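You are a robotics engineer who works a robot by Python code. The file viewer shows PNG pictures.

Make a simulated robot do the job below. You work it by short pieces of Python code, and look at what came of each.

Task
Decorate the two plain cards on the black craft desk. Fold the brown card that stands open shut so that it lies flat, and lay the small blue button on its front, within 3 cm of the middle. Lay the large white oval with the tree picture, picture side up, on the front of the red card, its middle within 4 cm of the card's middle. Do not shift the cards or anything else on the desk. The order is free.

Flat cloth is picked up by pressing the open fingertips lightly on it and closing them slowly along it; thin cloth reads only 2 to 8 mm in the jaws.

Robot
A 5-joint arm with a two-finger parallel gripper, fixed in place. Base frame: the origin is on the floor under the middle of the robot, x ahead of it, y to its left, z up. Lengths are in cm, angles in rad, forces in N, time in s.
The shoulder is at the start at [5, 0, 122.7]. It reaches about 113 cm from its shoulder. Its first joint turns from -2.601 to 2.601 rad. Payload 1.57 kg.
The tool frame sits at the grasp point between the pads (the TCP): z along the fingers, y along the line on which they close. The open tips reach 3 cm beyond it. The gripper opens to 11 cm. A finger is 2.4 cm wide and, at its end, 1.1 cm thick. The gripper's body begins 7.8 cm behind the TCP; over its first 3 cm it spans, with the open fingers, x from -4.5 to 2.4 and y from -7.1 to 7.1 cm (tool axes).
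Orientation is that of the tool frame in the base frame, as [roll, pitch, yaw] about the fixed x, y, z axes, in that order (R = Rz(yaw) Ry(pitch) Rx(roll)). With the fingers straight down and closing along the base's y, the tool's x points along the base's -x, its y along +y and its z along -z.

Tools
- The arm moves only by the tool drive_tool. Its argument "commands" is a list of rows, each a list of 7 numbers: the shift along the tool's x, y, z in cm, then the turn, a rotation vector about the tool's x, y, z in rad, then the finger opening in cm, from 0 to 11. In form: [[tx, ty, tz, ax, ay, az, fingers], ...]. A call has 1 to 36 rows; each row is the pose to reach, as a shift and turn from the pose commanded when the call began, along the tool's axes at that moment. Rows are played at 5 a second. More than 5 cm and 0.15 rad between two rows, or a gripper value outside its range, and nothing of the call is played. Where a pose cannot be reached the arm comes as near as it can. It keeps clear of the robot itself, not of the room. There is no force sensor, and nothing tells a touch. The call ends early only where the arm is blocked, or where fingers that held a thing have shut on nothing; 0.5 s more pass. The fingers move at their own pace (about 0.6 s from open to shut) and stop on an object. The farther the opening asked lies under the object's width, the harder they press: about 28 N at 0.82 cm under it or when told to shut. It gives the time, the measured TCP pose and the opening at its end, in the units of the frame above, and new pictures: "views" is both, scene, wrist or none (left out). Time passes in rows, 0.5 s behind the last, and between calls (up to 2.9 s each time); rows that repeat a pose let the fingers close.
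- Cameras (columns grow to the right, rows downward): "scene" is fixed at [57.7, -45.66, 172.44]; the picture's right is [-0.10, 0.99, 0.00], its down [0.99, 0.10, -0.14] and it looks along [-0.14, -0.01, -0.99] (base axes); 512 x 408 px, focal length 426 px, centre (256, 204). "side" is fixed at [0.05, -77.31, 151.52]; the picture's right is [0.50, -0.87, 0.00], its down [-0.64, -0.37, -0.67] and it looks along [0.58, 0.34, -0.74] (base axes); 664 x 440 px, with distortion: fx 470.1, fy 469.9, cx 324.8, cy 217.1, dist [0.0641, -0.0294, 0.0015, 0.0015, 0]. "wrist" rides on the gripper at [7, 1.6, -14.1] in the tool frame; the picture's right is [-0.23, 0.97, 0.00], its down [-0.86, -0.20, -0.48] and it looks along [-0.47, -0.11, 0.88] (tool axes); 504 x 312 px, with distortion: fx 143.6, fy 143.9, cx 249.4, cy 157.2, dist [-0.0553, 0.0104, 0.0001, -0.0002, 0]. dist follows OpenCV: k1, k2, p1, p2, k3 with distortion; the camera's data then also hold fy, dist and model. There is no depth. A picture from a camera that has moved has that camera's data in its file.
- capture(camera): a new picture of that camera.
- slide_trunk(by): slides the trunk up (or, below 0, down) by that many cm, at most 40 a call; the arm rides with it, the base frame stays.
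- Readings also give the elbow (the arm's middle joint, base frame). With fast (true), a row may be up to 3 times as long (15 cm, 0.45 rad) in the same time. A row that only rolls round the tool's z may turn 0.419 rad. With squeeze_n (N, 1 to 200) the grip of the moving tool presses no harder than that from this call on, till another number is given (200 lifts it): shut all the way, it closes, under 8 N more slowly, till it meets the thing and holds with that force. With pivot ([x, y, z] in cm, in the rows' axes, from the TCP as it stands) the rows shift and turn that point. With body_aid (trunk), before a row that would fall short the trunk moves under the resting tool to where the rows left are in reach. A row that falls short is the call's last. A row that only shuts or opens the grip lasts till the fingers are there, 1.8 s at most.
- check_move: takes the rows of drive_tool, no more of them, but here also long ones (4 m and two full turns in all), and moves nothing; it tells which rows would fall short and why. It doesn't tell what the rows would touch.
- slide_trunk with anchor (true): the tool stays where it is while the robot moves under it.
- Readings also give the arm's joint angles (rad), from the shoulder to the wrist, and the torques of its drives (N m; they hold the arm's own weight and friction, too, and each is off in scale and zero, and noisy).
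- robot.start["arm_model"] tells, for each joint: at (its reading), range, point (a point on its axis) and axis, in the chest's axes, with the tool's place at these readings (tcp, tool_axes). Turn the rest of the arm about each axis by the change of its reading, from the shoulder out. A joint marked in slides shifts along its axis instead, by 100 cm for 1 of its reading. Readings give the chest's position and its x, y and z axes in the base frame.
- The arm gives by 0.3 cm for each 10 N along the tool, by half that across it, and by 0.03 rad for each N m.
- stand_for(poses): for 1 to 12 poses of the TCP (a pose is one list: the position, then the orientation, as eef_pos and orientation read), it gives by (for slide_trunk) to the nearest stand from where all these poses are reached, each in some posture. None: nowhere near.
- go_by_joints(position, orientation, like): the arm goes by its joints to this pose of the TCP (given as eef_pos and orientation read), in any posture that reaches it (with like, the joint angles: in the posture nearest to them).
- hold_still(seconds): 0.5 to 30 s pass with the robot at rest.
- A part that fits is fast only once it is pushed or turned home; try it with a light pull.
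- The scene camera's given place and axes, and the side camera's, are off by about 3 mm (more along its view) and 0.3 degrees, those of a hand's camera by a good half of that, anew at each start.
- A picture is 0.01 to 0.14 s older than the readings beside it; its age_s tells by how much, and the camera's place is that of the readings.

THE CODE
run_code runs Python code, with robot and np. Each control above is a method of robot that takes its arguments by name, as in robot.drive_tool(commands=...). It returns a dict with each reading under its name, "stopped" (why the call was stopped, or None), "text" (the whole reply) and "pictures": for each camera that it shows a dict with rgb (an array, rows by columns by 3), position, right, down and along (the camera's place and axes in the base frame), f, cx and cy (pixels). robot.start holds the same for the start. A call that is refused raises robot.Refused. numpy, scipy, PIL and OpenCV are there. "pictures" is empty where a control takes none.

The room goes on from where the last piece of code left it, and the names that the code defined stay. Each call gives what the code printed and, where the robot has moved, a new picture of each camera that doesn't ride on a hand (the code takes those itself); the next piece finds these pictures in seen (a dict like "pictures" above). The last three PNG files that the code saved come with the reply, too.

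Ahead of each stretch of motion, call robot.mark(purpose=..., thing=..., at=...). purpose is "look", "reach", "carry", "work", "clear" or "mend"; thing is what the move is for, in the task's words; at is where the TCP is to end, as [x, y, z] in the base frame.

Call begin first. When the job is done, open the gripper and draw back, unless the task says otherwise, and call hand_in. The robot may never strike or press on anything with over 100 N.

Request:
begin()

```text
The code runs in /workdir/runs/start0.
t: 0.0
eef_pos: [60.73, -23.61, 98.88]
orientation: [3.141, -0.001, -3.141]
gripper_width: 11.02
joint angles: [0.401, 0.0, 0.0, 0.086, 0.0, -1.571, -0.401]
joint torques: [0.08, -0.01, -0.02, 0.05, -0.01, -0.04, 0.0]
elbow: [51.19, -19.6, 122.9]
trunk travel left (down, up): [-72.2, 24.8]
chest position: [0.02, -0.12, 122.76]
chest axes: [[1.0, 0.0, 0.0], [0.0, 1.0, 0.0], [0.0, 0.0, 1.0]]
at 0 s; pictures: scene, side
```

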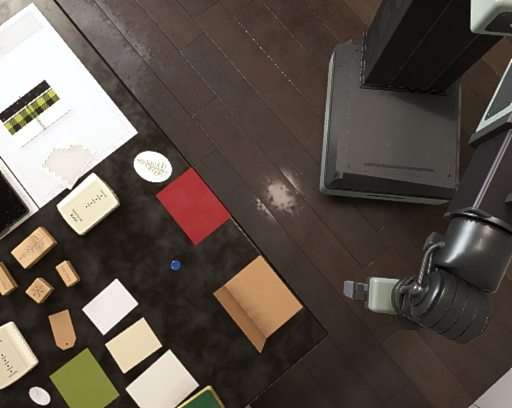

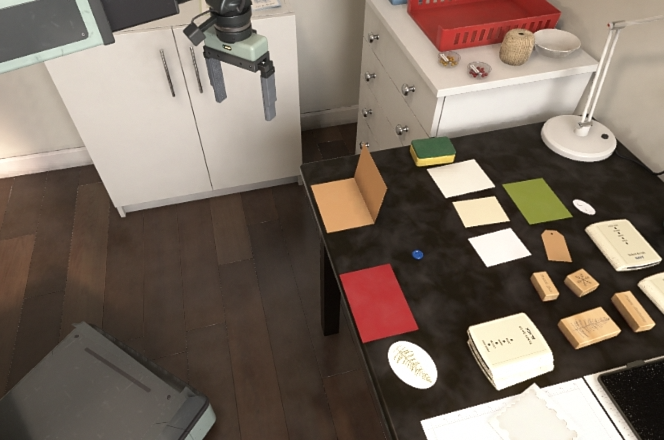

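```python
from PIL import Image
import pprint
s=robot.start
for k,v in s.items():
    if k!='pictures': print(k, v)
for k,p in s['pictures'].items():
    print(k,{a:b for a,b in p.items() if a!='rgb'})
a=s['pictures']['scene']['rgb'];b=s['pictures']['side']['rgb']
Image.fromarray(a[130:380,110:340]).resize((230*5,250*5),Image.BICUBIC).save('a.png')
Image.fromarray(b[130:400,290:490]).resize((200*5,270*5),Image.BICUBIC).save('b.png')
w=robot.capture(camera='wrist')
print(w['text'])
Image.fromarray(w['pictures']['wrist']['rgb']).resize((1512,936),Image.BICUBIC).save('w.png')
```

```text
stopped None
text t: 0.0
eef_pos: [60.73, -23.61, 98.88]
orientation: [3.141, -0.001, -3.141]
gripper_width: 11.02
joint angles: [0.401, 0.0, 0.0, 0.086, 0.0, -1.571, -0.401]
joint torques: [0.08, -0.01, -0.02, 0.05, -0.01, -0.04, 0.0]
elbow: [51.19, -19.6, 122.9]
trunk travel left (down, up): [-72.2, 24.8]
chest position: [0.02, -0.12, 122.76]
chest axes: [[1.0, 0.0, 0.0], [0.0, 1.0, 0.0], [0.0, 0.0, 1.0]]
t 0.0
eef_pos [60.73, -23.61, 98.88]
orientation [3.141, -0.001, -3.141]
gripper_width 11.02
joint angles [0.401, 0.0, 0.0, 0.086, 0.0, -1.571, -0.401]
joint torques [0.08, -0.01, -0.02, 0.05, -0.01, -0.04, 0.0]
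elbow [51.19, -19.6, 122.9]
trunk travel left (down, up) [-72.2, 24.8]
chest position [0.02, -0.12, 122.76]
chest axes [[1.0, 0.0, 0.0], [0.0, 1.0, 0.0], [0.0, 0.0, 1.0]]
arm_model {'at': [0.40108, 0.00017, 0.0, 0.08517, -0.00017, -1.5708, -0.40108], 'range': [[-2.56563, 2.56563], [0.0, 0.0], [0.0, 0.0], [0.0, 0.38397], [-2.86234, 2.86234], [-2.00713, 2.00713], [-3.00197, 3.00197]], 'point': [[4.99, 0.0, -10.98], [4.99, 0.0, 0.02], [41.82, -15.62, 0.02], [51.5, -19.73, 0.02], [51.5, -19.73, 0.02], [60.71, -23.63, 0.02], [60.71, -23.63, -6.48]], 'axis': [[0.0, 0.0, -1.0], [0.0, 0.0, 0.0], [0.0, 0.0, 0.0], [0.9206, -0.3905, 0.0001], [0.9206, -0.3905, 0.0001], [-0.3905, -0.9206, 0.0001], [0.0, -0.0001, -1.0]], 'slides': [False, False, False, True, False, False, False], 'tcp': [60.71, -23.63, -23.78], 'tool_axes': [[-1.0, 0.0, 0.0], [0.0, 1.0, -0.0001], [0.0, -0.0001, -1.0]]}
scene {'position': array([ 57.7 , -45.66, 172.44]), 'right': array([-0.0998,  0.995 ,  0.    ]), 'down': array([ 0.9852,  0.0988, -0.1404]), 'along': array([-0.1397, -0.014 , -0.9901]), 'f': 426.0, 'cx': 256.0, 'cy': 204.0, 'age_s': 0.115}
wrist {'position': array([ 53.67, -21.96, 113.09]), 'right': array([2.270e-01, 9.739e-01, 2.000e-04]), 'down': array([ 0.8552, -0.1994,  0.4786]), 'along': array([ 0.4661, -0.1085, -0.878 ]), 'f': 143.6, 'cx': 249.4, 'cy': 157.2, 'fy': 143.9, 'dist': array([-0.0553,  0.0104,  0.0001, -0.0002,  0.    ]), 'model': 'radial', 'age_s': 0.046}
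side {'position': array([ 5.0000e-02, -7.7310e+01,  1.5152e+02]), 'right': array([ 0.5011, -0.8654,  0.    ]), 'down': array([-0.6422, -0.3718, -0.6703]), 'along': array([ 0.5801,  0.3359, -0.7421]), 'f': 470.1, 'cx': 324.8, 'cy': 217.1, 'fy': 469.9, 'dist': array([ 0.0641, -0.0294,  0.0015,  0.0015,  0.    ]), 'model': 'radial', 'age_s': 0.063}
taken
at 0 s; pictures: a.png, b.png, w.png
```

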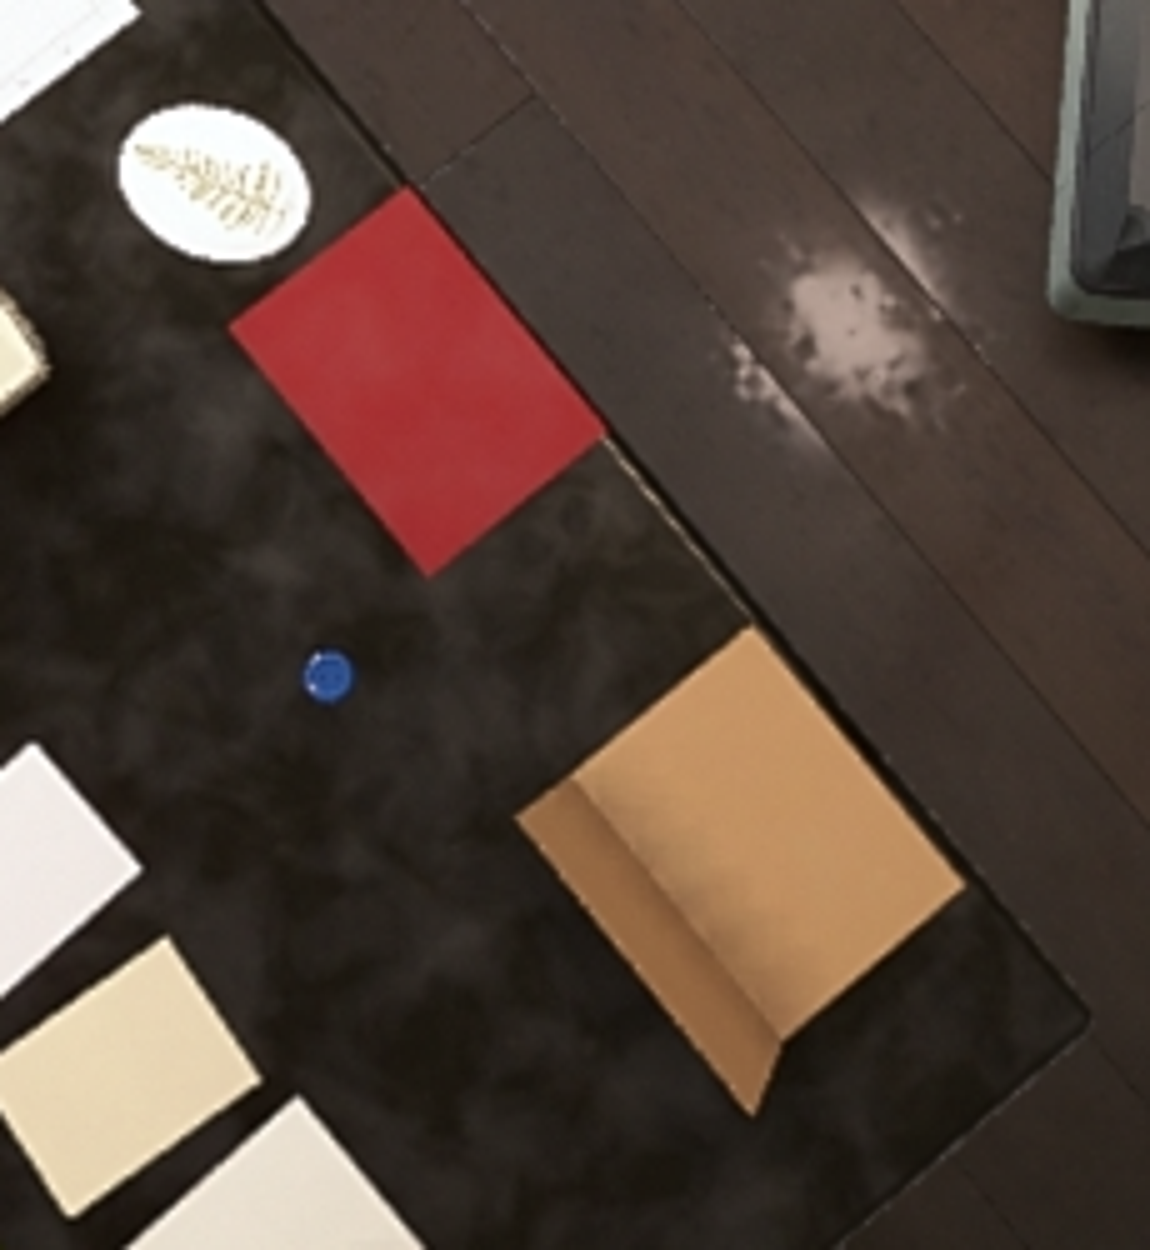

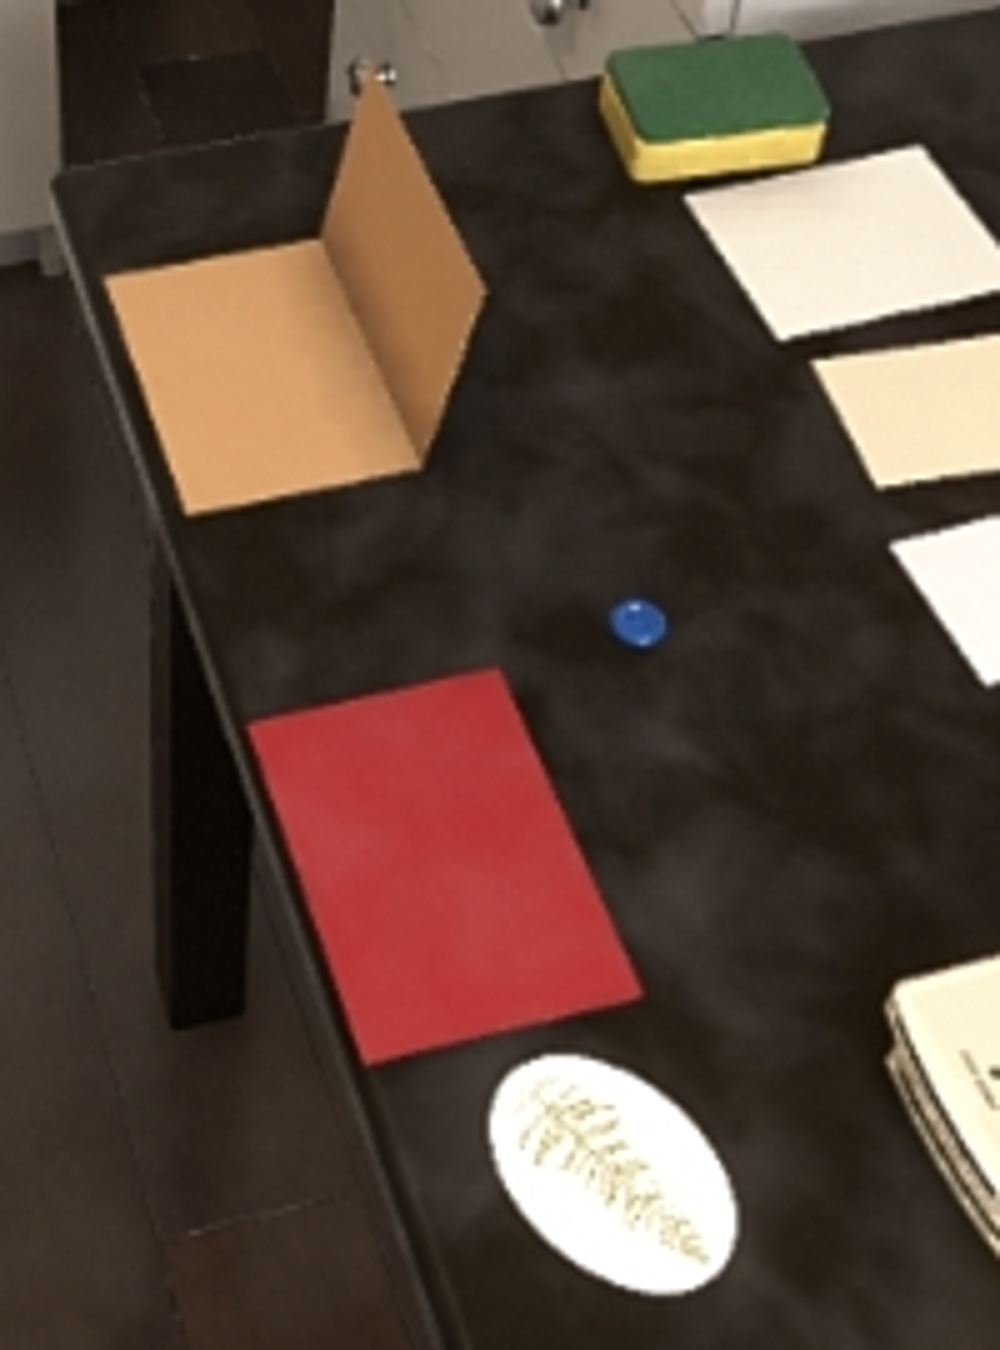

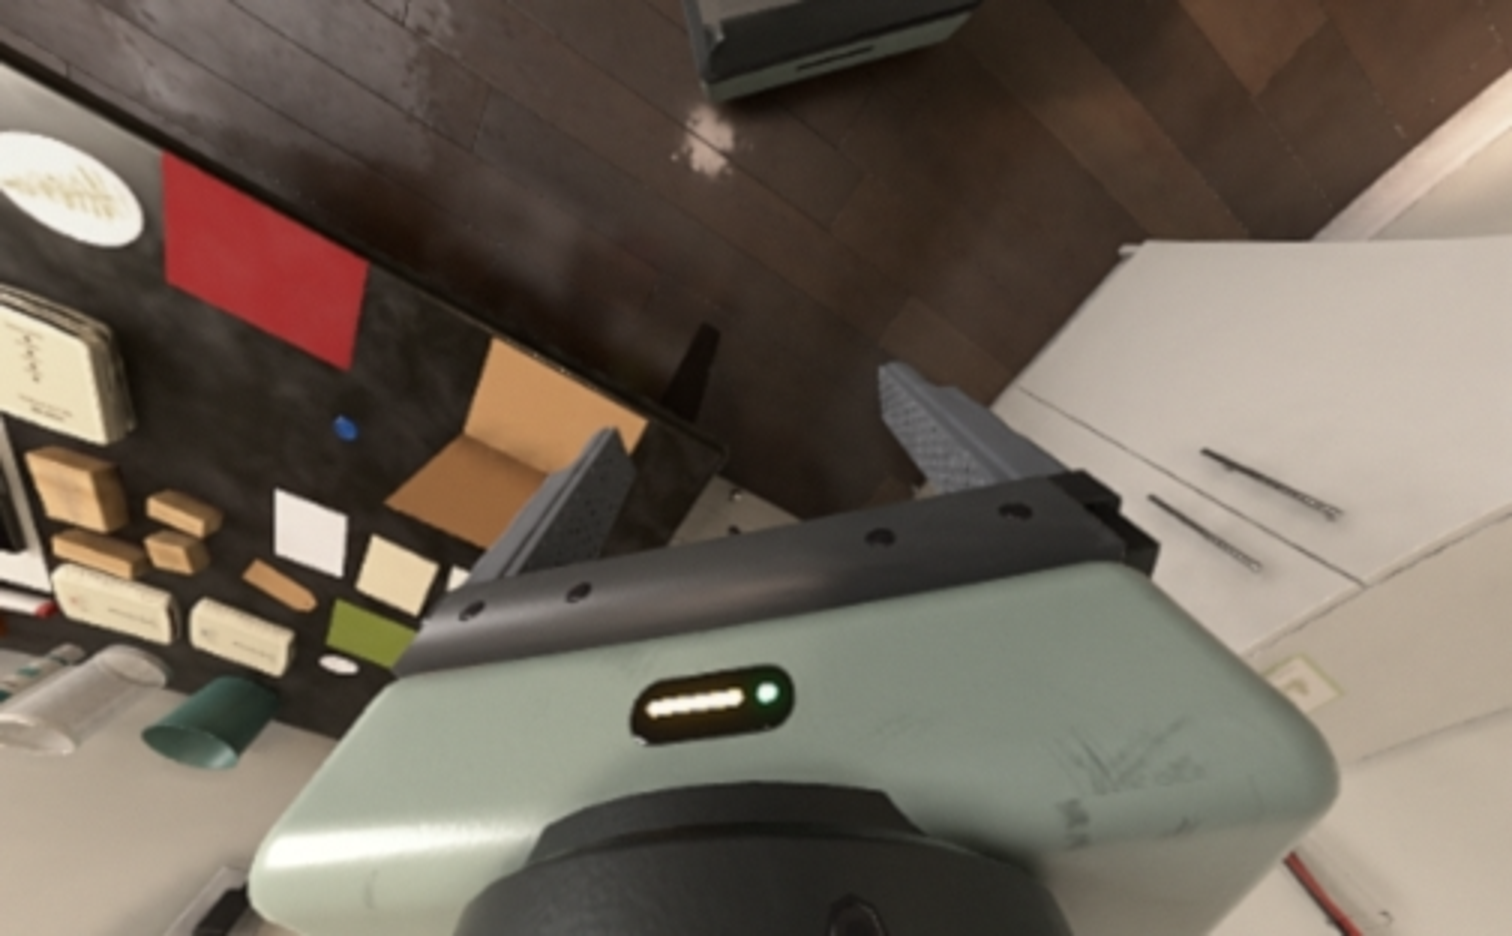

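```python
import cv2
from scipy.spatial.transform import Rotation as Rot
P0=dict(s['pictures']); P0['wrist']=w['pictures']['wrist']
def Kd(p):
    return np.array([[p['f'],0,p['cx']],[0,p.get('fy',p['f']),p['cy']],[0,0,1.]]), np.array(p.get('dist',np.zeros(5)),float)
def ray(p,uv):
    K,d=Kd(p)
    x=cv2.undistortPointsIter(np.array([[uv]],float),K,d,None,None,(cv2.TERM_CRITERIA_COUNT|cv2.TERM_CRITERIA_EPS,100,1e-9))[0,0]
    r=p['right']*x[0]+p['down']*x[1]+p['along']
    return np.array(p['position'],float), r/np.linalg.norm(r)
def proj(p,X):
    X=np.atleast_2d(np.array(X,float))-p['position']
    Xc=np.stack([X@p['right'],X@p['down'],X@p['along']],1)
    K,d=Kd(p)
    return cv2.projectPoints(Xc,np.zeros(3),np.zeros(3),K,d)[0][:,0]
def tri(obs):
    A=np.zeros((3,3));b=np.zeros(3);rs=[ray(p,uv) for p,uv in obs]
    for o,r in rs:
        M=np.eye(3)-np.outer(r,r);A+=M;b+=M@o
    X=np.linalg.solve(A,b)
    return X,[round(np.linalg.norm(np.cross(X-o,r)),2) for o,r in rs]
def onz(p,uv,z):
    o,r=ray(p,uv);return o+r*(z-o[2])/r[2]
fa=lambda u,v:(110+(u+.5)/5-.5,130+(v+.5)/5-.5)
fb=lambda u,v:(290+(u+.5)/5-.5,130+(v+.5)/5-.5)
fw=lambda u,v:((u+.5)/3-.5,(v+.5)/3-.5)
pts={'red1':((407,184),(367,1066),(163,150)),'red2':((606,433),(248,722),(369,264)),'red3':((430,578),(499,668),(349,371)),'red4':((229,327),(643,995),(165,283)),
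'br1':((751,625),(188,516),(493,337)),'br2':((966,885),(104,277),(648,420)),'brh2':((781,1042),(321,238),None),'brh1':((571,775),(423,468),(463,434)),'brt1':((514,818),(487,292),(385,502)),'brt2':((753,1117),(370,65),None),
'button':((329,676),(638,623),(345,428)),'oval':((215,183),(613,1174),None),'deskc':((1090,1020),(55,178),(728,452))}
np.set_printoptions(precision=2,suppress=True)
T={}
for k,(a_,b_,c_) in pts.items():
    obs=[(P0['scene'],fa(*a_)),(P0['side'],fb(*b_))]
    X,e=tri(obs);T[k]=X
    print(k,X,e, tri(obs+[(P0['wrist'],fw(*c_))]) if c_ else '')
```

```text
red1 [ 36.93 -63.23  75.72] [np.float64(0.34), np.float64(0.34)] (array([ 36.99, -63.2 ,  75.37]), [np.float64(0.35), np.float64(0.38), np.float64(0.12)])
red2 [ 47.57 -52.72  75.77] [np.float64(0.28), np.float64(0.28)] (array([ 47.64, -52.65,  75.47]), [np.float64(0.28), np.float64(0.33), np.float64(0.11)])
red3 [ 54.93 -60.01  75.63] [np.float64(0.34), np.float64(0.34)] (array([ 54.97, -59.99,  75.5 ]), [np.float64(0.33), np.float64(0.36), np.float64(0.05)])
red4 [ 44.38 -70.52  75.67] [np.float64(0.27), np.float64(0.27)] (array([ 44.43, -70.54,  75.69]), [np.float64(0.31), np.float64(0.24), np.float64(0.1)])
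br1 [ 55.6  -45.33  75.63] [np.float64(0.35), np.float64(0.35)] (array([ 55.62, -45.28,  75.48]), [np.float64(0.32), np.float64(0.39), np.float64(0.08)])
br2 [ 66.07 -34.77  75.79] [np.float64(0.4), np.float64(0.4)] (array([ 66.11, -34.66,  75.56]), [np.float64(0.34), np.float64(0.48), np.float64(0.15)])
brh2 [ 73.58 -42.22  75.64] [np.float64(0.34), np.float64(0.34)] 
brh1 [ 63.03 -52.7   75.57] [np.float64(0.36), np.float64(0.36)] (array([ 63.11, -52.68,  75.48]), [np.float64(0.37), np.float64(0.35), np.float64(0.08)])
brt1 [ 64.38 -54.04  85.64] [np.float64(0.31), np.float64(0.31)] (array([ 64.42, -54.01,  85.48]), [np.float64(0.29), np.float64(0.35), np.float64(0.08)])
brt2 [ 74.92 -43.43  85.5 ] [np.float64(0.35), np.float64(0.35)] 
button [ 59.72 -63.96  75.75] [np.float64(0.31), np.float64(0.31)] (array([ 59.75, -63.95,  75.66]), [np.float64(0.3), np.float64(0.32), np.float64(0.03)])
oval [ 37.71 -72.14  75.55] [np.float64(0.31), np.float64(0.31)] 
deskc [ 71.39 -28.74  75.11] [np.float64(0.4), np.float64(0.4)] (array([ 71.51, -28.48,  74.65]), [np.float64(0.3), np.float64(0.56), np.float64(0.28)])
at 0 s; pictures: none, as the robot has not moved
```

```python
for rows in ([[0,0,3,0,0,0,11]],[[0,0,6,0,0,0,11]],[[0,0,20,0,0,0,11]],[[-10,-25,0,0,0,0,11],[-10,-25,12,0,0,0,11],[-3,-18,20,0,0,0,11]]):
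    print(robot.check_move(commands=rows)['text']);print()
def crop(img,c,r,k,name=None):
    x,y=int(round(c[0])),int(round(c[1]))
    im=Image.fromarray(img).crop((x-r,y-r,x+r,y+r)).resize((2*r*k,2*r*k),Image.BICUBIC)
    if name: im.save(name)
    return im
ims=[crop(a,fa(215,183),30,10),crop(b,fb(613,1174),30,10),crop(a,fa(329,676),10,30),crop(b,fb(638,623),10,30)]
M=Image.new('RGB',(1200,1200))
for i,im in enumerate(ims): M.paste(im,(600*(i%2),600*(i//2)))
M.save('m.png')
```

```text
would fall short: row 1 (row 1: the arm can't take that pose from this posture; short by 2.9 cm and 0.0 rad; no clear posture reaches the last pose from here; with body_aid the robot looks for a place from which the rows are in reach)

would fall short: row 1 (row 1: the arm can't take that pose from this posture; short by 5.9 cm and 0.0 rad; no clear posture reaches the last pose from here; with body_aid the robot looks for a place from which the rows are in reach)

would fall short: row 1 (row 1: the arm can't take that pose from this posture; short by 19.9 cm and 0.0 rad; the last pose is in reach with the trunk moved by -20.0 cm; with body_aid the robot looks for a place from which the rows are in reach)

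would fall short: row 2, 3 (row 2: the arm can't take that pose from this posture; short by 12.1 cm and 0.0 rad; the last pose is in reach with the trunk moved by -20.0 cm; with body_aid the robot looks for a place from which the rows are in reach)
at 0 s; pictures: scene, side, m.png
```

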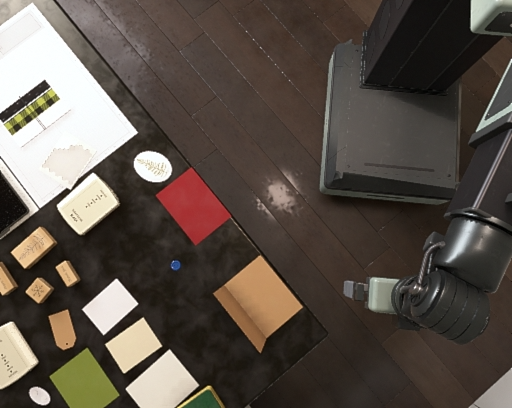

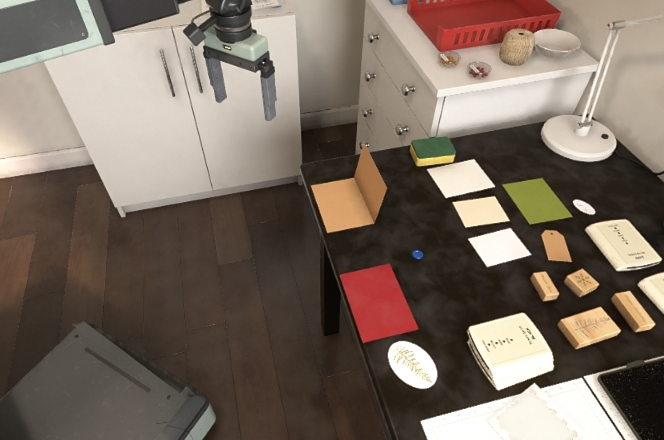

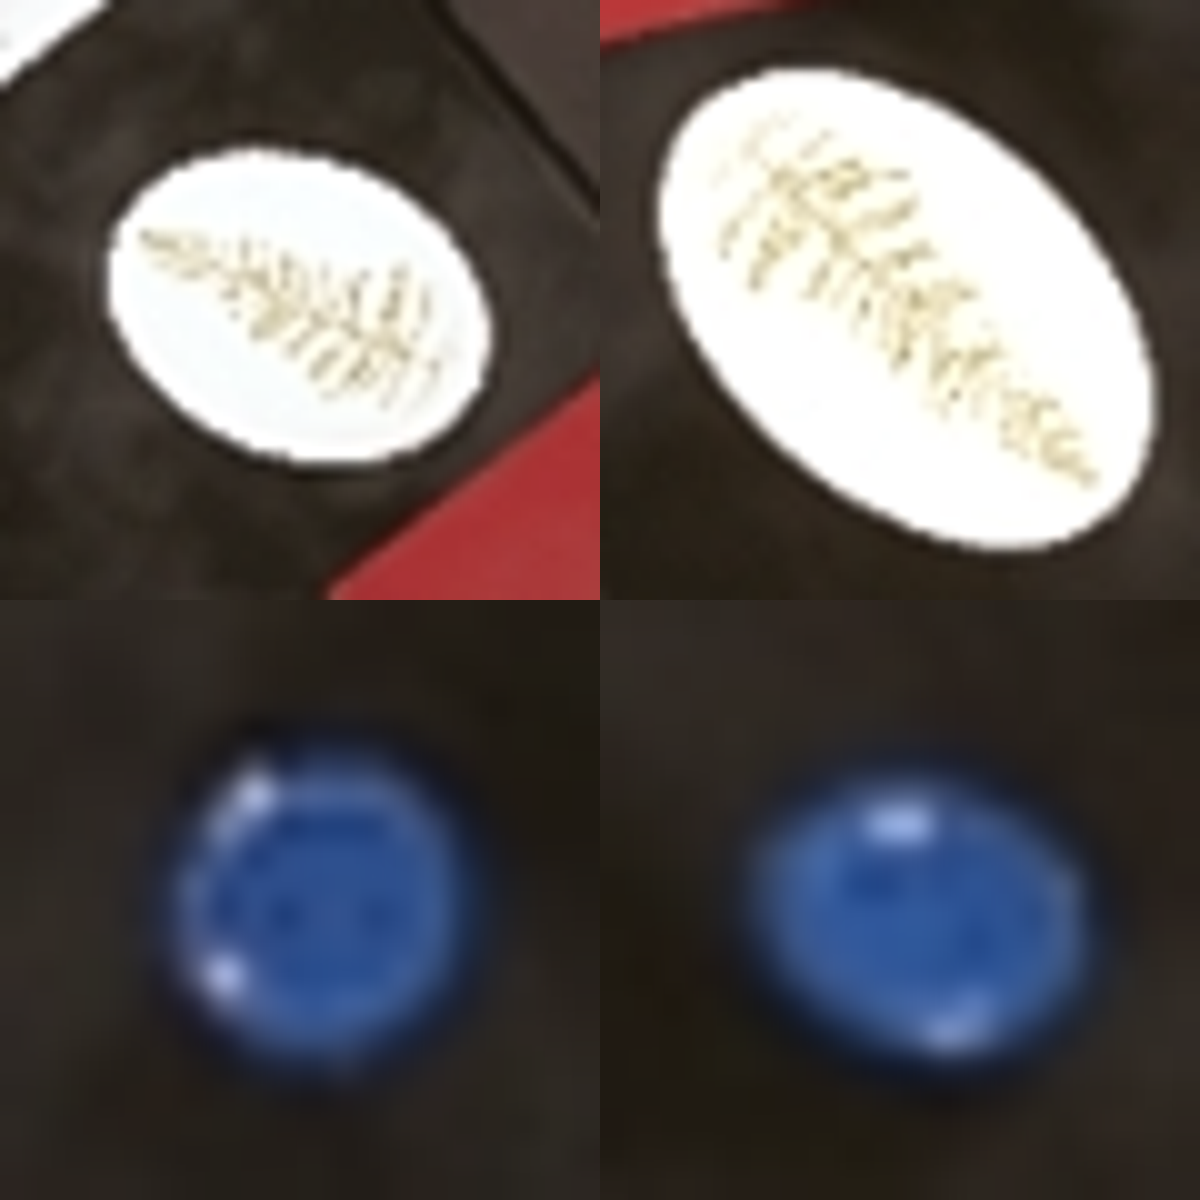

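```python
L=23.8; LT=26.8
def Rdown(az):  # tool y at azimuth az (deg), fingers down
    a_=np.radians(az); y=np.array([np.cos(a_),np.sin(a_),0]); z=np.array([0,0,-1.]); return np.stack([np.cross(y,z),y,z],1)
C={'W':np.array([60.72,-23.62,122.70]),'R':Rdown(90),'g':11.0}
def tcp(W,R): return W+L*R[:,2]
def mkrows(path):
    R0=C['R'];p0=tcp(C['W'],R0)
    return [[*map(float,R0.T@(tcp(W,R)-p0)),*map(float,Rot.from_matrix(R0.T@R).as_rotvec()),float(g)] for W,R,g in path]
LOG=[]
def play(path,**kw):
    r=robot.drive_tool(commands=mkrows(path),**kw)
    C['W'],C['R'],C['g']=path[-1][0].copy(),path[-1][1],path[-1][2]
    print(r['text']);print('cmd tcp',tcp(C['W'],C['R']),'stopped',r['stopped']);LOG.append(r);return r
def slide(by):
    r=robot.slide_trunk(by=float(by));C['W']=C['W']+[0,0,by]
    print(r['text']);print('cmd tcp',tcp(C['W'],C['R']),'stopped',r['stopped']);LOG.append(r);return r
def seg(W1,R1,g1,n=None,frm=None):
    W0,R0,g0=frm or (C['W'],C['R'],C['g'])
    W1=np.array([W1[0],W1[1],W0[2]]);rv=Rot.from_matrix(R0.T@R1).as_rotvec()
    if n is None: n=int(max(3,np.ceil(1.5*np.linalg.norm(tcp(W1,R1)-tcp(W0,R0))/3.2),np.ceil(1.5*np.linalg.norm(rv)/0.13)))
    out=[]
    for i in range(1,n+1):
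        t=i/n;q=t*t*(3-2*t)
        out.append((W0+(W1-W0)*q,R0@Rot.from_rotvec(rv*q).as_matrix(),g0+(g1-g0)*min(1,t*1.5)))
    return out
hv=(T['brh2']-T['brh1']+T['br2']-T['br1']+T['brt2']-T['brt1']);hv[2]=0;hv/=np.linalg.norm(hv)
nv=np.array([-hv[1],hv[0],0]);haz=np.degrees(np.arctan2(hv[1],hv[0]));HM=(T['brh1']+T['brh2'])/2
print(hv,haz,HM)
def foldpose(u,phi,hoff=0):
    R=Rot.from_rotvec(nv*phi).as_matrix()@Rdown(haz)
    W=HM+nv*u+hv*hoff-LT*R[:,2];W[2]=C['W'][2]
    return W,R,0.
W1,R1,_=foldpose(-4.6,np.radians(48))
print(W1,R1,np.hypot(W1[0]-5,W1[1]),W1+LT*R1[:,2])
path1=seg(W1,R1,0)
print(len(path1),robot.check_move(commands=mkrows(path1))['text'])
print(robot.check_move(commands=mkrows([path1[-1]]+[foldpose(u,np.radians(p)) for u,p in [(-1,48),(2,46),(5,36),(6.5,20),(6.8,0)]]))['text'])
for z in (80,90,100): print(onz(P0['side'],(435,92),z),onz(P0['side'],(368,0),z))
print('cab foot',onz(P0['side'],(300,183),0),onz(P0['side'],(122,215),0))
```

```text
[0.71 0.71 0.  ] 45.08109476778785 [ 68.3  -47.46  75.6 ]
[ 85.62 -36.61 122.7 ] [[-0.71  0.47 -0.52]
 [ 0.71  0.47 -0.53]
 [-0.   -0.74 -0.67]] 88.54395523612499 [ 71.56 -50.71 104.77]
14 every row is in reach
would fall short: row 1, 2, 3, 4, 5, 6 (row 1: the arm can't take that pose from this posture; short by 29.0 cm and 1.117 rad; another posture of the arm reaches the last pose; with body_aid the robot looks for a place from which the rows are in reach)
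[109.76 -47.81  80.  ] [150.91  -7.13  80.  ]
[ 94.42 -51.93  90.  ] [129.82 -16.95  90.  ]
[ 79.08 -56.06 100.  ] [108.72 -26.76 100.  ]
cab foot [131.21  11.96   0.  ] [75.68 67.81  0.  ]
at 0 s; pictures: scene, side
```

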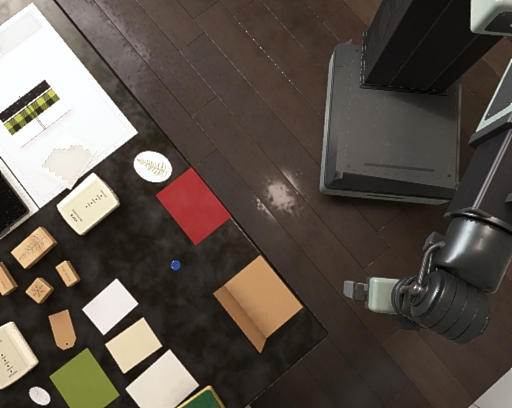

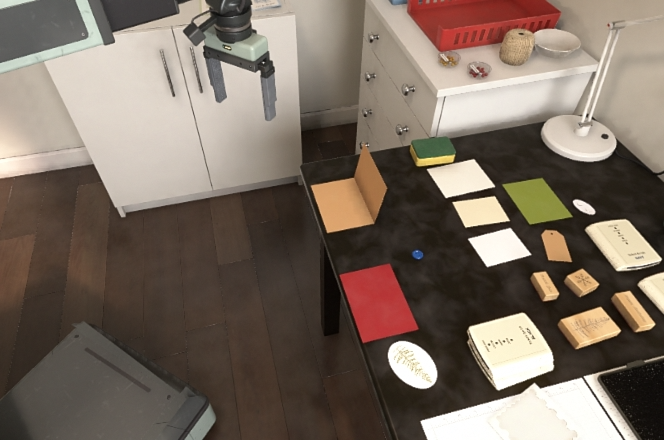

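```python
def arcpose(th,r=8.0,gap=0.3):
    # leading lower corner of the tips at radius r, flap angle th (deg); gap = tip height over the card when upright
    zp=r*np.sin(np.radians(th));ph=np.linspace(np.radians(3),np.radians(60),2000)
    phi=np.interp(zp,gap+LT*(1-np.cos(ph))-1.1*np.sin(ph),ph)
    return r*np.cos(np.radians(th))-1.2,phi
for th in (90,80,70,60,45,30,20,10,5): u,p=arcpose(th);print(th,round(u,2),round(np.degrees(p),1))
phi0=arcpose(90)[1]
W1,R1,_=foldpose(-4.6,phi0)
path1=seg(W1,R1,0)
test=path1+[foldpose(*arcpose(t)) for t in (90,80,70,60,50,40,32,25,18,12,8,5)]
ck=robot.check_move(commands=mkrows(test))['text'];print(ck)
if ck.startswith('every'):
    robot.mark(purpose='reach',thing='brown card',at=[float(v) for v in tcp(W1,R1)-[0,0,20]])
    r=play(path1,views='wrist')
    P1={'wrist':r['pictures']['wrist']}
    Image.fromarray(P1['wrist']['rgb']).resize((1512,936),Image.BICUBIC).save('w.png')
```

```text
90 -1.2 46.9
80 0.19 46.6
70 1.54 45.5
60 2.8 43.6
45 4.46 39.3
30 5.73 32.9
20 6.32 27.1
10 6.68 18.9
5 6.77 12.5
every row is in reach
t: 2.1
eef_pos: [68.51, -40.12, 101.56]
orientation: [-2.676, -0.082, 2.694]
gripper_width: 1.59
joint angles: [0.421, 0.0, 0.0, 0.244, -0.466, -1.658, -0.012]
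joint torques: [-0.37, -0.02, -0.02, 0.11, -0.56, -0.05, 0.02]
elbow: [65.47, -26.99, 122.56]
out of reach, approached as far as the arm can: row 8 (row 8: the arm can't take that pose from this posture; short by 0.9 cm and 0.035 rad)
joints allow a turn about the tool's z of: [2.967, -2.967]
trunk travel left (down, up): [-72.2, 24.8]
chest position: [0.01, -0.12, 122.76]
chest axes: [[1.0, 0.0, 0.0], [0.0, 1.0, 0.0], [0.0, 0.0, 1.0]]
cmd tcp [ 73.11 -49.16 106.45] stopped None
at 2 s; pictures: scene, side, w.png
```

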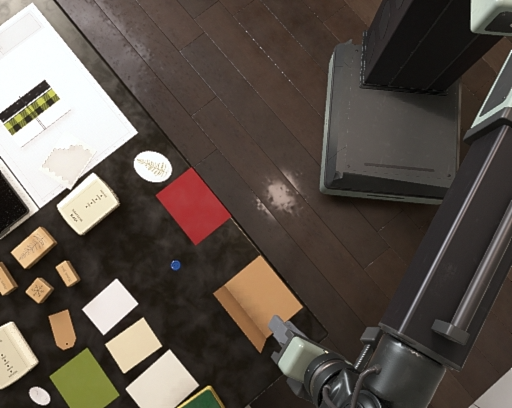

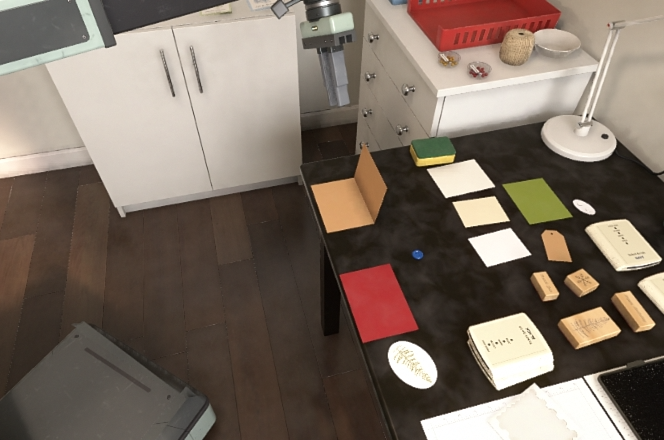

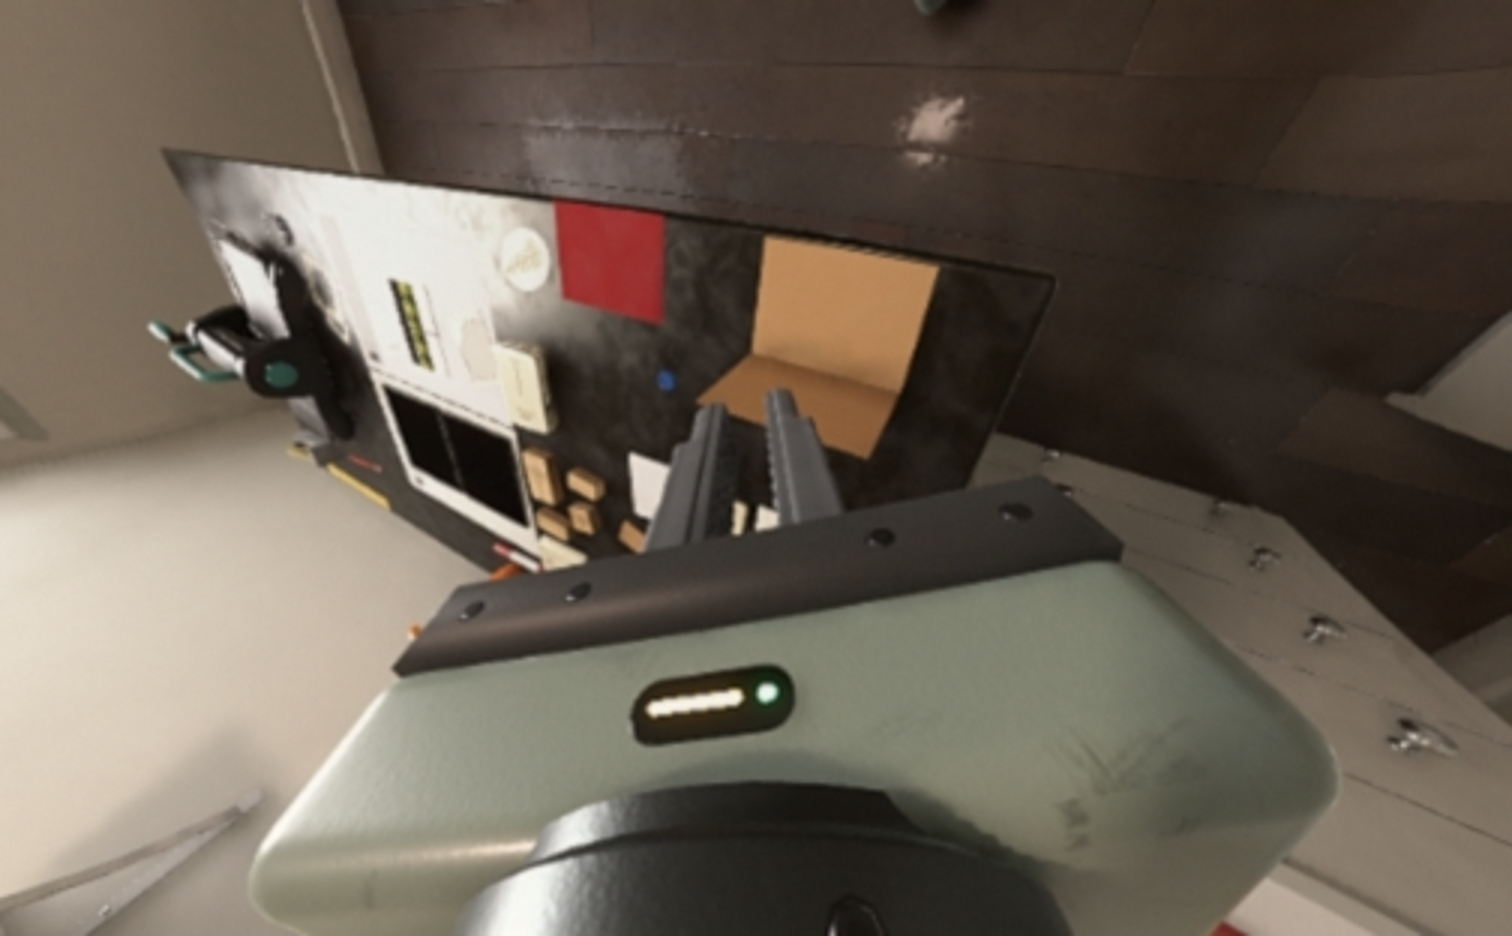

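```python
am=s['arm_model']
def fk(q,H):
    p=np.array(am['tcp'],float);R=np.array(am['tool_axes'],float).T;W=np.array(am['point'][5],float)
    for i in range(6,-1,-1):
        ax=np.array(am['axis'][i],float)
        if np.linalg.norm(ax)==0: continue
        ax/=np.linalg.norm(ax);d=q[i]-am['at'][i];o=np.array(am['point'][i])
        if am['slides'][i]: p=p+ax*100*d;W=W+ax*100*d
        else:
            Q=Rot.from_rotvec(ax*d).as_matrix();p=o+Q@(p-o);W=o+Q@(W-o);R=Q@R
    return p+[0,0,H],R,W+[0,0,H]
p,R,W=fk(r['joint angles'],122.68)
Rm=Rot.from_euler('xyz',r['orientation']).as_matrix()
print(p,W,Rot.from_matrix(R).as_euler('xyz').round(3).tolist(),np.array(r['eef_pos'])-L*Rm[:,2])
for i in (6,7,8):
    Wp,Rp,g=path1[i];print(i+1,tcp(Wp,Rp),Wp,Rot.from_matrix(Rp).as_euler('xyz').round(3).tolist(),g,np.hypot(Wp[0]-5,Wp[1])-52)
for d in (3,-3):
    v=Rm.T@np.array([0,0,d]);print(robot.check_move(commands=[[*v,0,0,0,1.6]])['text'])
```

```text
[ 68.48 -40.1  101.52] [ 74.72 -31.23 122.7 ] [-2.675, -0.083, 2.692] [ 74.7  -31.24 122.76]
7 [ 67.77 -38.31 100.94] [ 73.05 -30.23 122.7 ] [-2.732, -0.082, 2.75] 2.75 22.46622381030835
8 [ 68.98 -41.   101.87] [ 75.68 -31.64 122.7 ] [-2.642, -0.079, 2.664] 1.5714285714285712 25.436650685809255
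9 [ 70.09 -43.4  102.9 ] [ 78.2  -32.99 122.7 ] [-2.557, -0.068, 2.582] 0.39285714285714235 28.28555092715949
would fall short: row 1 (row 1: the arm can't take that pose from this posture; short by 3.1 cm and 0.0 rad; no clear posture reaches the last pose from here; with body_aid the robot looks for a place from which the rows are in reach)
would fall short: row 1 (row 1: the arm can't take that pose from this posture; short by 2.8 cm and 0.0 rad; no clear posture reaches the last pose from here; with body_aid the robot looks for a place from which the rows are in reach)
at 2 s; pictures: scene, side
```

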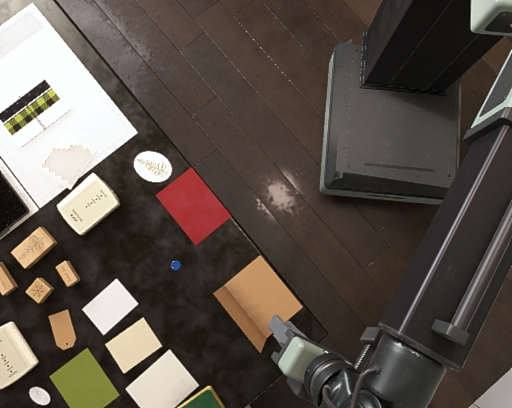

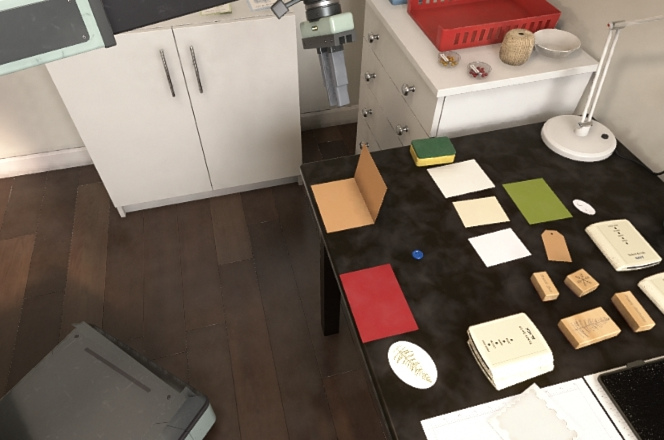

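```python
er=np.array([W[0]-5,W[1],0]);er/=np.linalg.norm(er)
for d in (20,-30,13,13.5,14,14.5,-23.5,-24,-24.5,-25,-25.5):
    v=Rm.T@(er*d);print(d,robot.check_move(commands=[[*v,0,0,0,1.6]])['text'][:170])
```

```text
20 would fall short: row 1 (row 1: joint 2 at its end (1 is at the shoulder); short by 7.0 cm and 0.0 rad; no clear posture reaches the last pose from here; with body_aid th
-30 would fall short: row 1 (row 1: joint 2 at its end (1 is at the shoulder); short by 5.9 cm and 0.0 rad; no clear posture reaches the last pose from here; with body_aid th
13 every row is in reach
13.5 would fall short: row 1 (row 1: joint 2 at its end (1 is at the shoulder); short by 1.2 cm and 0.0 rad; no clear posture reaches the last pose from here; with body_aid th
14 would fall short: row 1 (row 1: joint 2 at its end (1 is at the shoulder); short by 1.2 cm and 0.0 rad; no clear posture reaches the last pose from here; with body_aid th
14.5 would fall short: row 1 (row 1: joint 2 at its end (1 is at the shoulder); short by 1.3 cm and 0.0 rad; no clear posture reaches the last pose from here; with body_aid th
-23.5 every row is in reach
-24 every row is in reach
-24.5 would fall short: row 1 (row 1: joint 2 at its end (1 is at the shoulder); short by 0.4 cm and 0.0 rad; no clear posture reaches the last pose from here; with body_aid th
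-25 would fall short: row 1 (row 1: joint 2 at its end (1 is at the shoulder); short by 0.9 cm and 0.0 rad; no clear posture reaches the last pose from here; with body_aid th
-25.5 would fall short: row 1 (row 1: joint 2 at its end (1 is at the shoulder); short by 1.3 cm and 0.0 rad; no clear posture reaches the last pose from here; with body_aid th
at 2 s; pictures: scene, side
```

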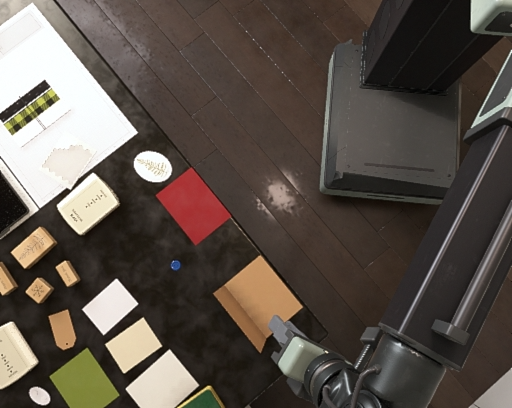

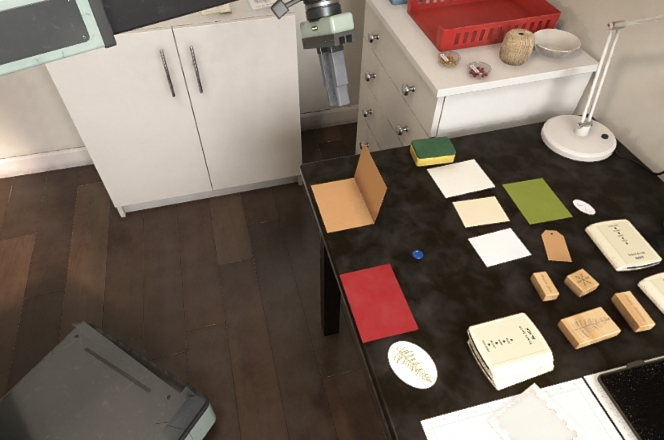

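```python
def resync(r):
    p,R,W=fk(r['joint angles'],0);Rm=Rot.from_euler('xyz',r['orientation'])
    R=Rot.concatenate([Rot.from_matrix(R),Rm]).mean().as_matrix()
    W2=np.array(r['eef_pos'])-L*R[:,2]
    C['W']=np.array([(W[0]+W2[0])/2,(W[1]+W2[1])/2,C['W'][2]]);C['R']=R
rad=lambda W:np.hypot(W[0]-5,W[1])
def seg(W1,R1,g1,n=None,frm=None):
    W0,R0,g0=frm or (C['W'],C['R'],C['g'])
    W1=np.array([W1[0],W1[1],W0[2]]);rv=Rot.from_matrix(R0.T@R1).as_rotvec()
    if n is None: n=int(max(3,np.ceil(1.5*np.linalg.norm(tcp(W1,R1)-tcp(W0,R0))/2.8),np.ceil(1.5*np.linalg.norm(rv)/0.11),np.ceil(1.5*abs(rad(W1)-rad(W0))/1.8)))
    out=[]
    for i in range(1,n+1):
        t=i/n;q=t*t*(3-2*t)
        out.append((W0+(W1-W0)*q,R0@Rot.from_rotvec(rv*q).as_matrix(),g1))
    return out
def play(path,**kw):
    r=robot.drive_tool(commands=mkrows(path),**kw)
    C['W'],C['R'],C['g']=path[-1][0].copy(),path[-1][1],path[-1][2]
    print(r['text']);print('cmd tcp',tcp(C['W'],C['R']),Rot.from_matrix(C['R']).as_euler('xyz').round(3).tolist(),'stopped',r['stopped']);LOG.append(r)
    r['ok']=not(r['stopped'] or 'out of reach' in r['text'])
    if not r['ok']: resync(r);print('RESYNC')
    return r
def wsave(p,name='w.png'): Image.fromarray(p['rgb']).resize((1512,936),Image.BICUBIC).save(name)
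P1.update({k:seen[k] for k in ('scene','side')});P1['r']=r
resync(r);C['g']=1.57
path=seg(W1,R1,0);print(len(path))
r=play(path,views='wrist');P2={'wrist':r['pictures']['wrist'],'r':r};wsave(P2['wrist'])
```

```text
11
t: 4.8
eef_pos: [73.01, -49.22, 106.52]
orientation: [-2.317, 0.002, 2.361]
gripper_width: 0.01
joint angles: [0.429, 0.0, 0.0, 0.365, -0.794, -1.826, 0.244]
joint torques: [-0.42, -0.02, -0.01, -0.08, -0.88, -0.18, -0.04]
elbow: [76.17, -32.73, 122.61]
joints allow a turn about the tool's z of: [0.0, 0.0]
trunk travel left (down, up): [-72.2, 24.8]
chest position: [0.02, -0.12, 122.73]
chest axes: [[1.0, 0.0, -0.0001], [0.0, 1.0, 0.0], [0.0001, 0.0, 1.0]]
cmd tcp [ 73.11 -49.16 106.45] [-2.322, 0.0, 2.358] stopped None
at 5 s; pictures: scene, side, w.png
```

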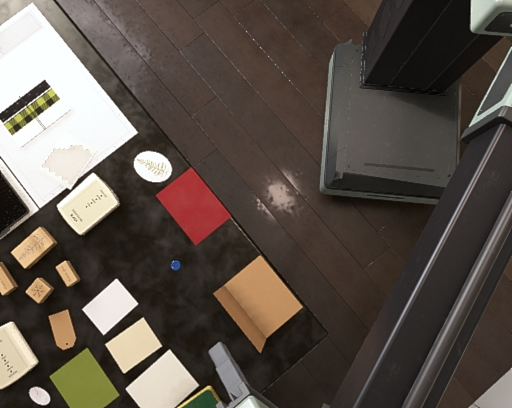

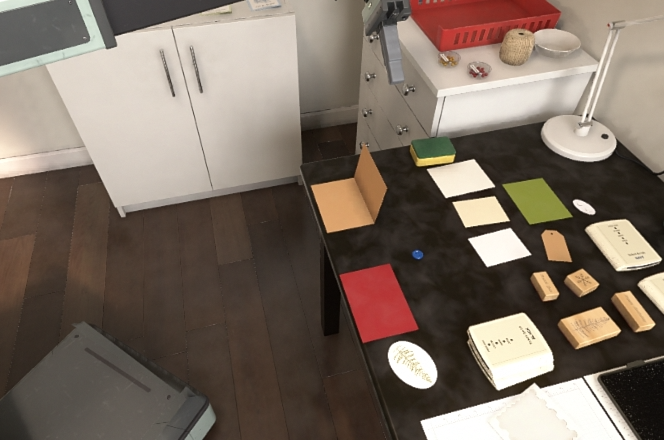

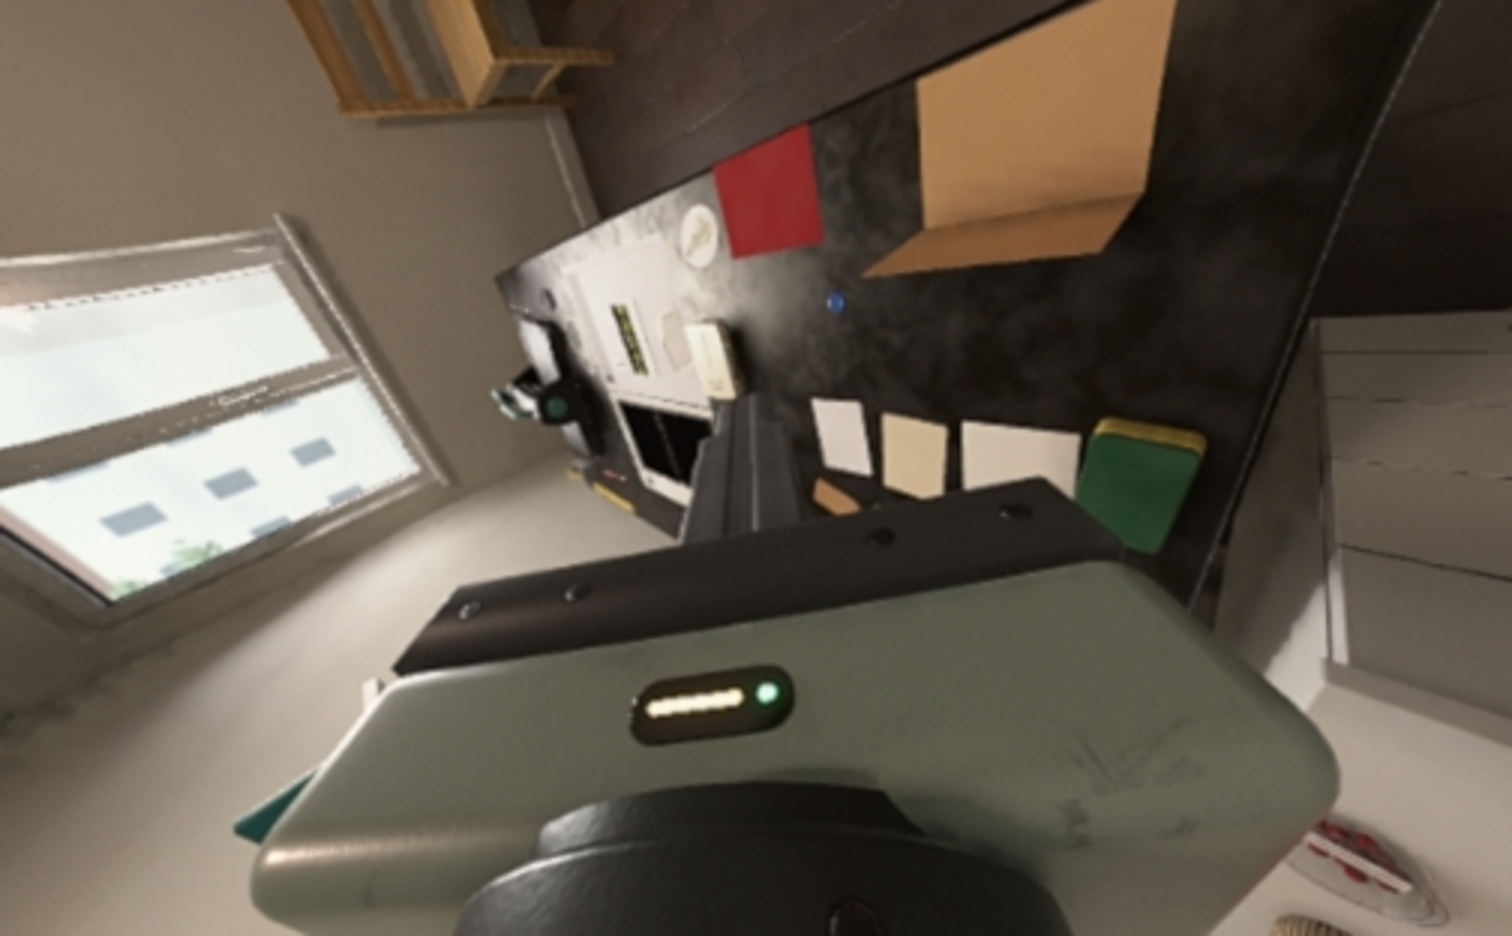

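```python
P2.update({k:seen[k] for k in ('scene','side')})
for d in (-.6,-.4,-.3,-.2,-.1,-.05,0,.05,.1,.2,.3,.4,.6):
    v=C['R'].T@(np.array([0,0,d])+nv*1.0);print(d,robot.check_move(commands=[[*v,0,0,0,0]])['text'][:130])
w1={'red1':(554,201),'red2':(664,213),'red3':(662,324),'red4':(563,296),'br1':(765,236),'br2':(939,266),'brh2':(899,394),'brh1':(751,354),'brt1':(696,402),'brt2':(868,458),'button':(666,380)}
w2={'red1':(712,165),'red2':(808,124),'red3':(823,244),'red4':(733,259),'br1':(917,80),'brh2':(1145,191),'brh1':(924,229),'brt1':(861,277),'brt2':(1101,252),'button':(835,302)}
for k in w1:
    obs=[(P1['wrist'],fw(*w1[k]))]
    if k in w2: obs.append((P2['wrist'],fw(*w2[k])))
    if pts[k][2]: obs.append((P0['wrist'],fw(*pts[k][2])))
    X,e=tri(obs);print(k,X,np.array(e),X-T[k])
```

```text
-0.6 every row is in reach
-0.4 every row is in reach
-0.3 every row is in reach
-0.2 every row is in reach
-0.1 every row is in reach
-0.05 every row is in reach
0 every row is in reach
0.05 would fall short: row 1 (row 1: the arm is stretched; short by 1.1 cm and 0.0 rad; no clear posture reaches the last pose from her
0.1 would fall short: row 1 (row 1: the arm is stretched; short by 1.1 cm and 0.0 rad; no clear posture reaches the last pose from her
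0.2 would fall short: row 1 (row 1: the arm is stretched; short by 1.1 cm and 0.0 rad; no clear posture reaches the last pose from her
0.3 would fall short: row 1 (row 1: the arm is stretched; short by 1.2 cm and 0.0 rad; no clear posture reaches the last pose from her
0.4 would fall short: row 1 (row 1: the arm is stretched; short by 1.2 cm and 0.0 rad; no clear posture reaches the last pose from her
0.6 would fall short: row 1 (row 1: the arm is stretched; short by 1.3 cm and 0.0 rad; no clear posture reaches the last pose from her
red1 [ 37.14 -62.99  75.34] [0.1  0.11 0.09] [ 0.21  0.25 -0.37]
red2 [ 47.55 -52.76  75.01] [0.23 0.16 0.11] [-0.02 -0.04 -0.76]
red3 [ 54.93 -60.39  75.02] [0.14 0.08 0.06] [ 0.   -0.38 -0.61]
red4 [ 44.58 -70.07  75.75] [0.28 0.24 0.27] [0.19 0.45 0.08]
br1 [ 55.66 -45.33  75.03] [0.05 0.16 0.13] [ 0.06 -0.   -0.6 ]
br2 [ 66.24 -34.77  74.86] [0. 0.] [ 0.17  0.   -0.93]
brh2 [ 73.77 -42.18  75.26] [0.14 0.14] [ 0.19  0.04 -0.38]
brh1 [ 63.22 -52.7   75.4 ] [0.1  0.13 0.03] [ 0.19  0.   -0.17]
brt1 [ 64.49 -54.07  85.21] [0.04 0.13 0.09] [ 0.11 -0.03 -0.43]
brt2 [ 75.11 -43.53  85.01] [0.1 0.1] [ 0.19 -0.1  -0.49]
button [ 59.78 -63.96  75.54] [0.02 0.05 0.06] [ 0.05 -0.   -0.21]
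at 5 s; pictures: scene, side
```

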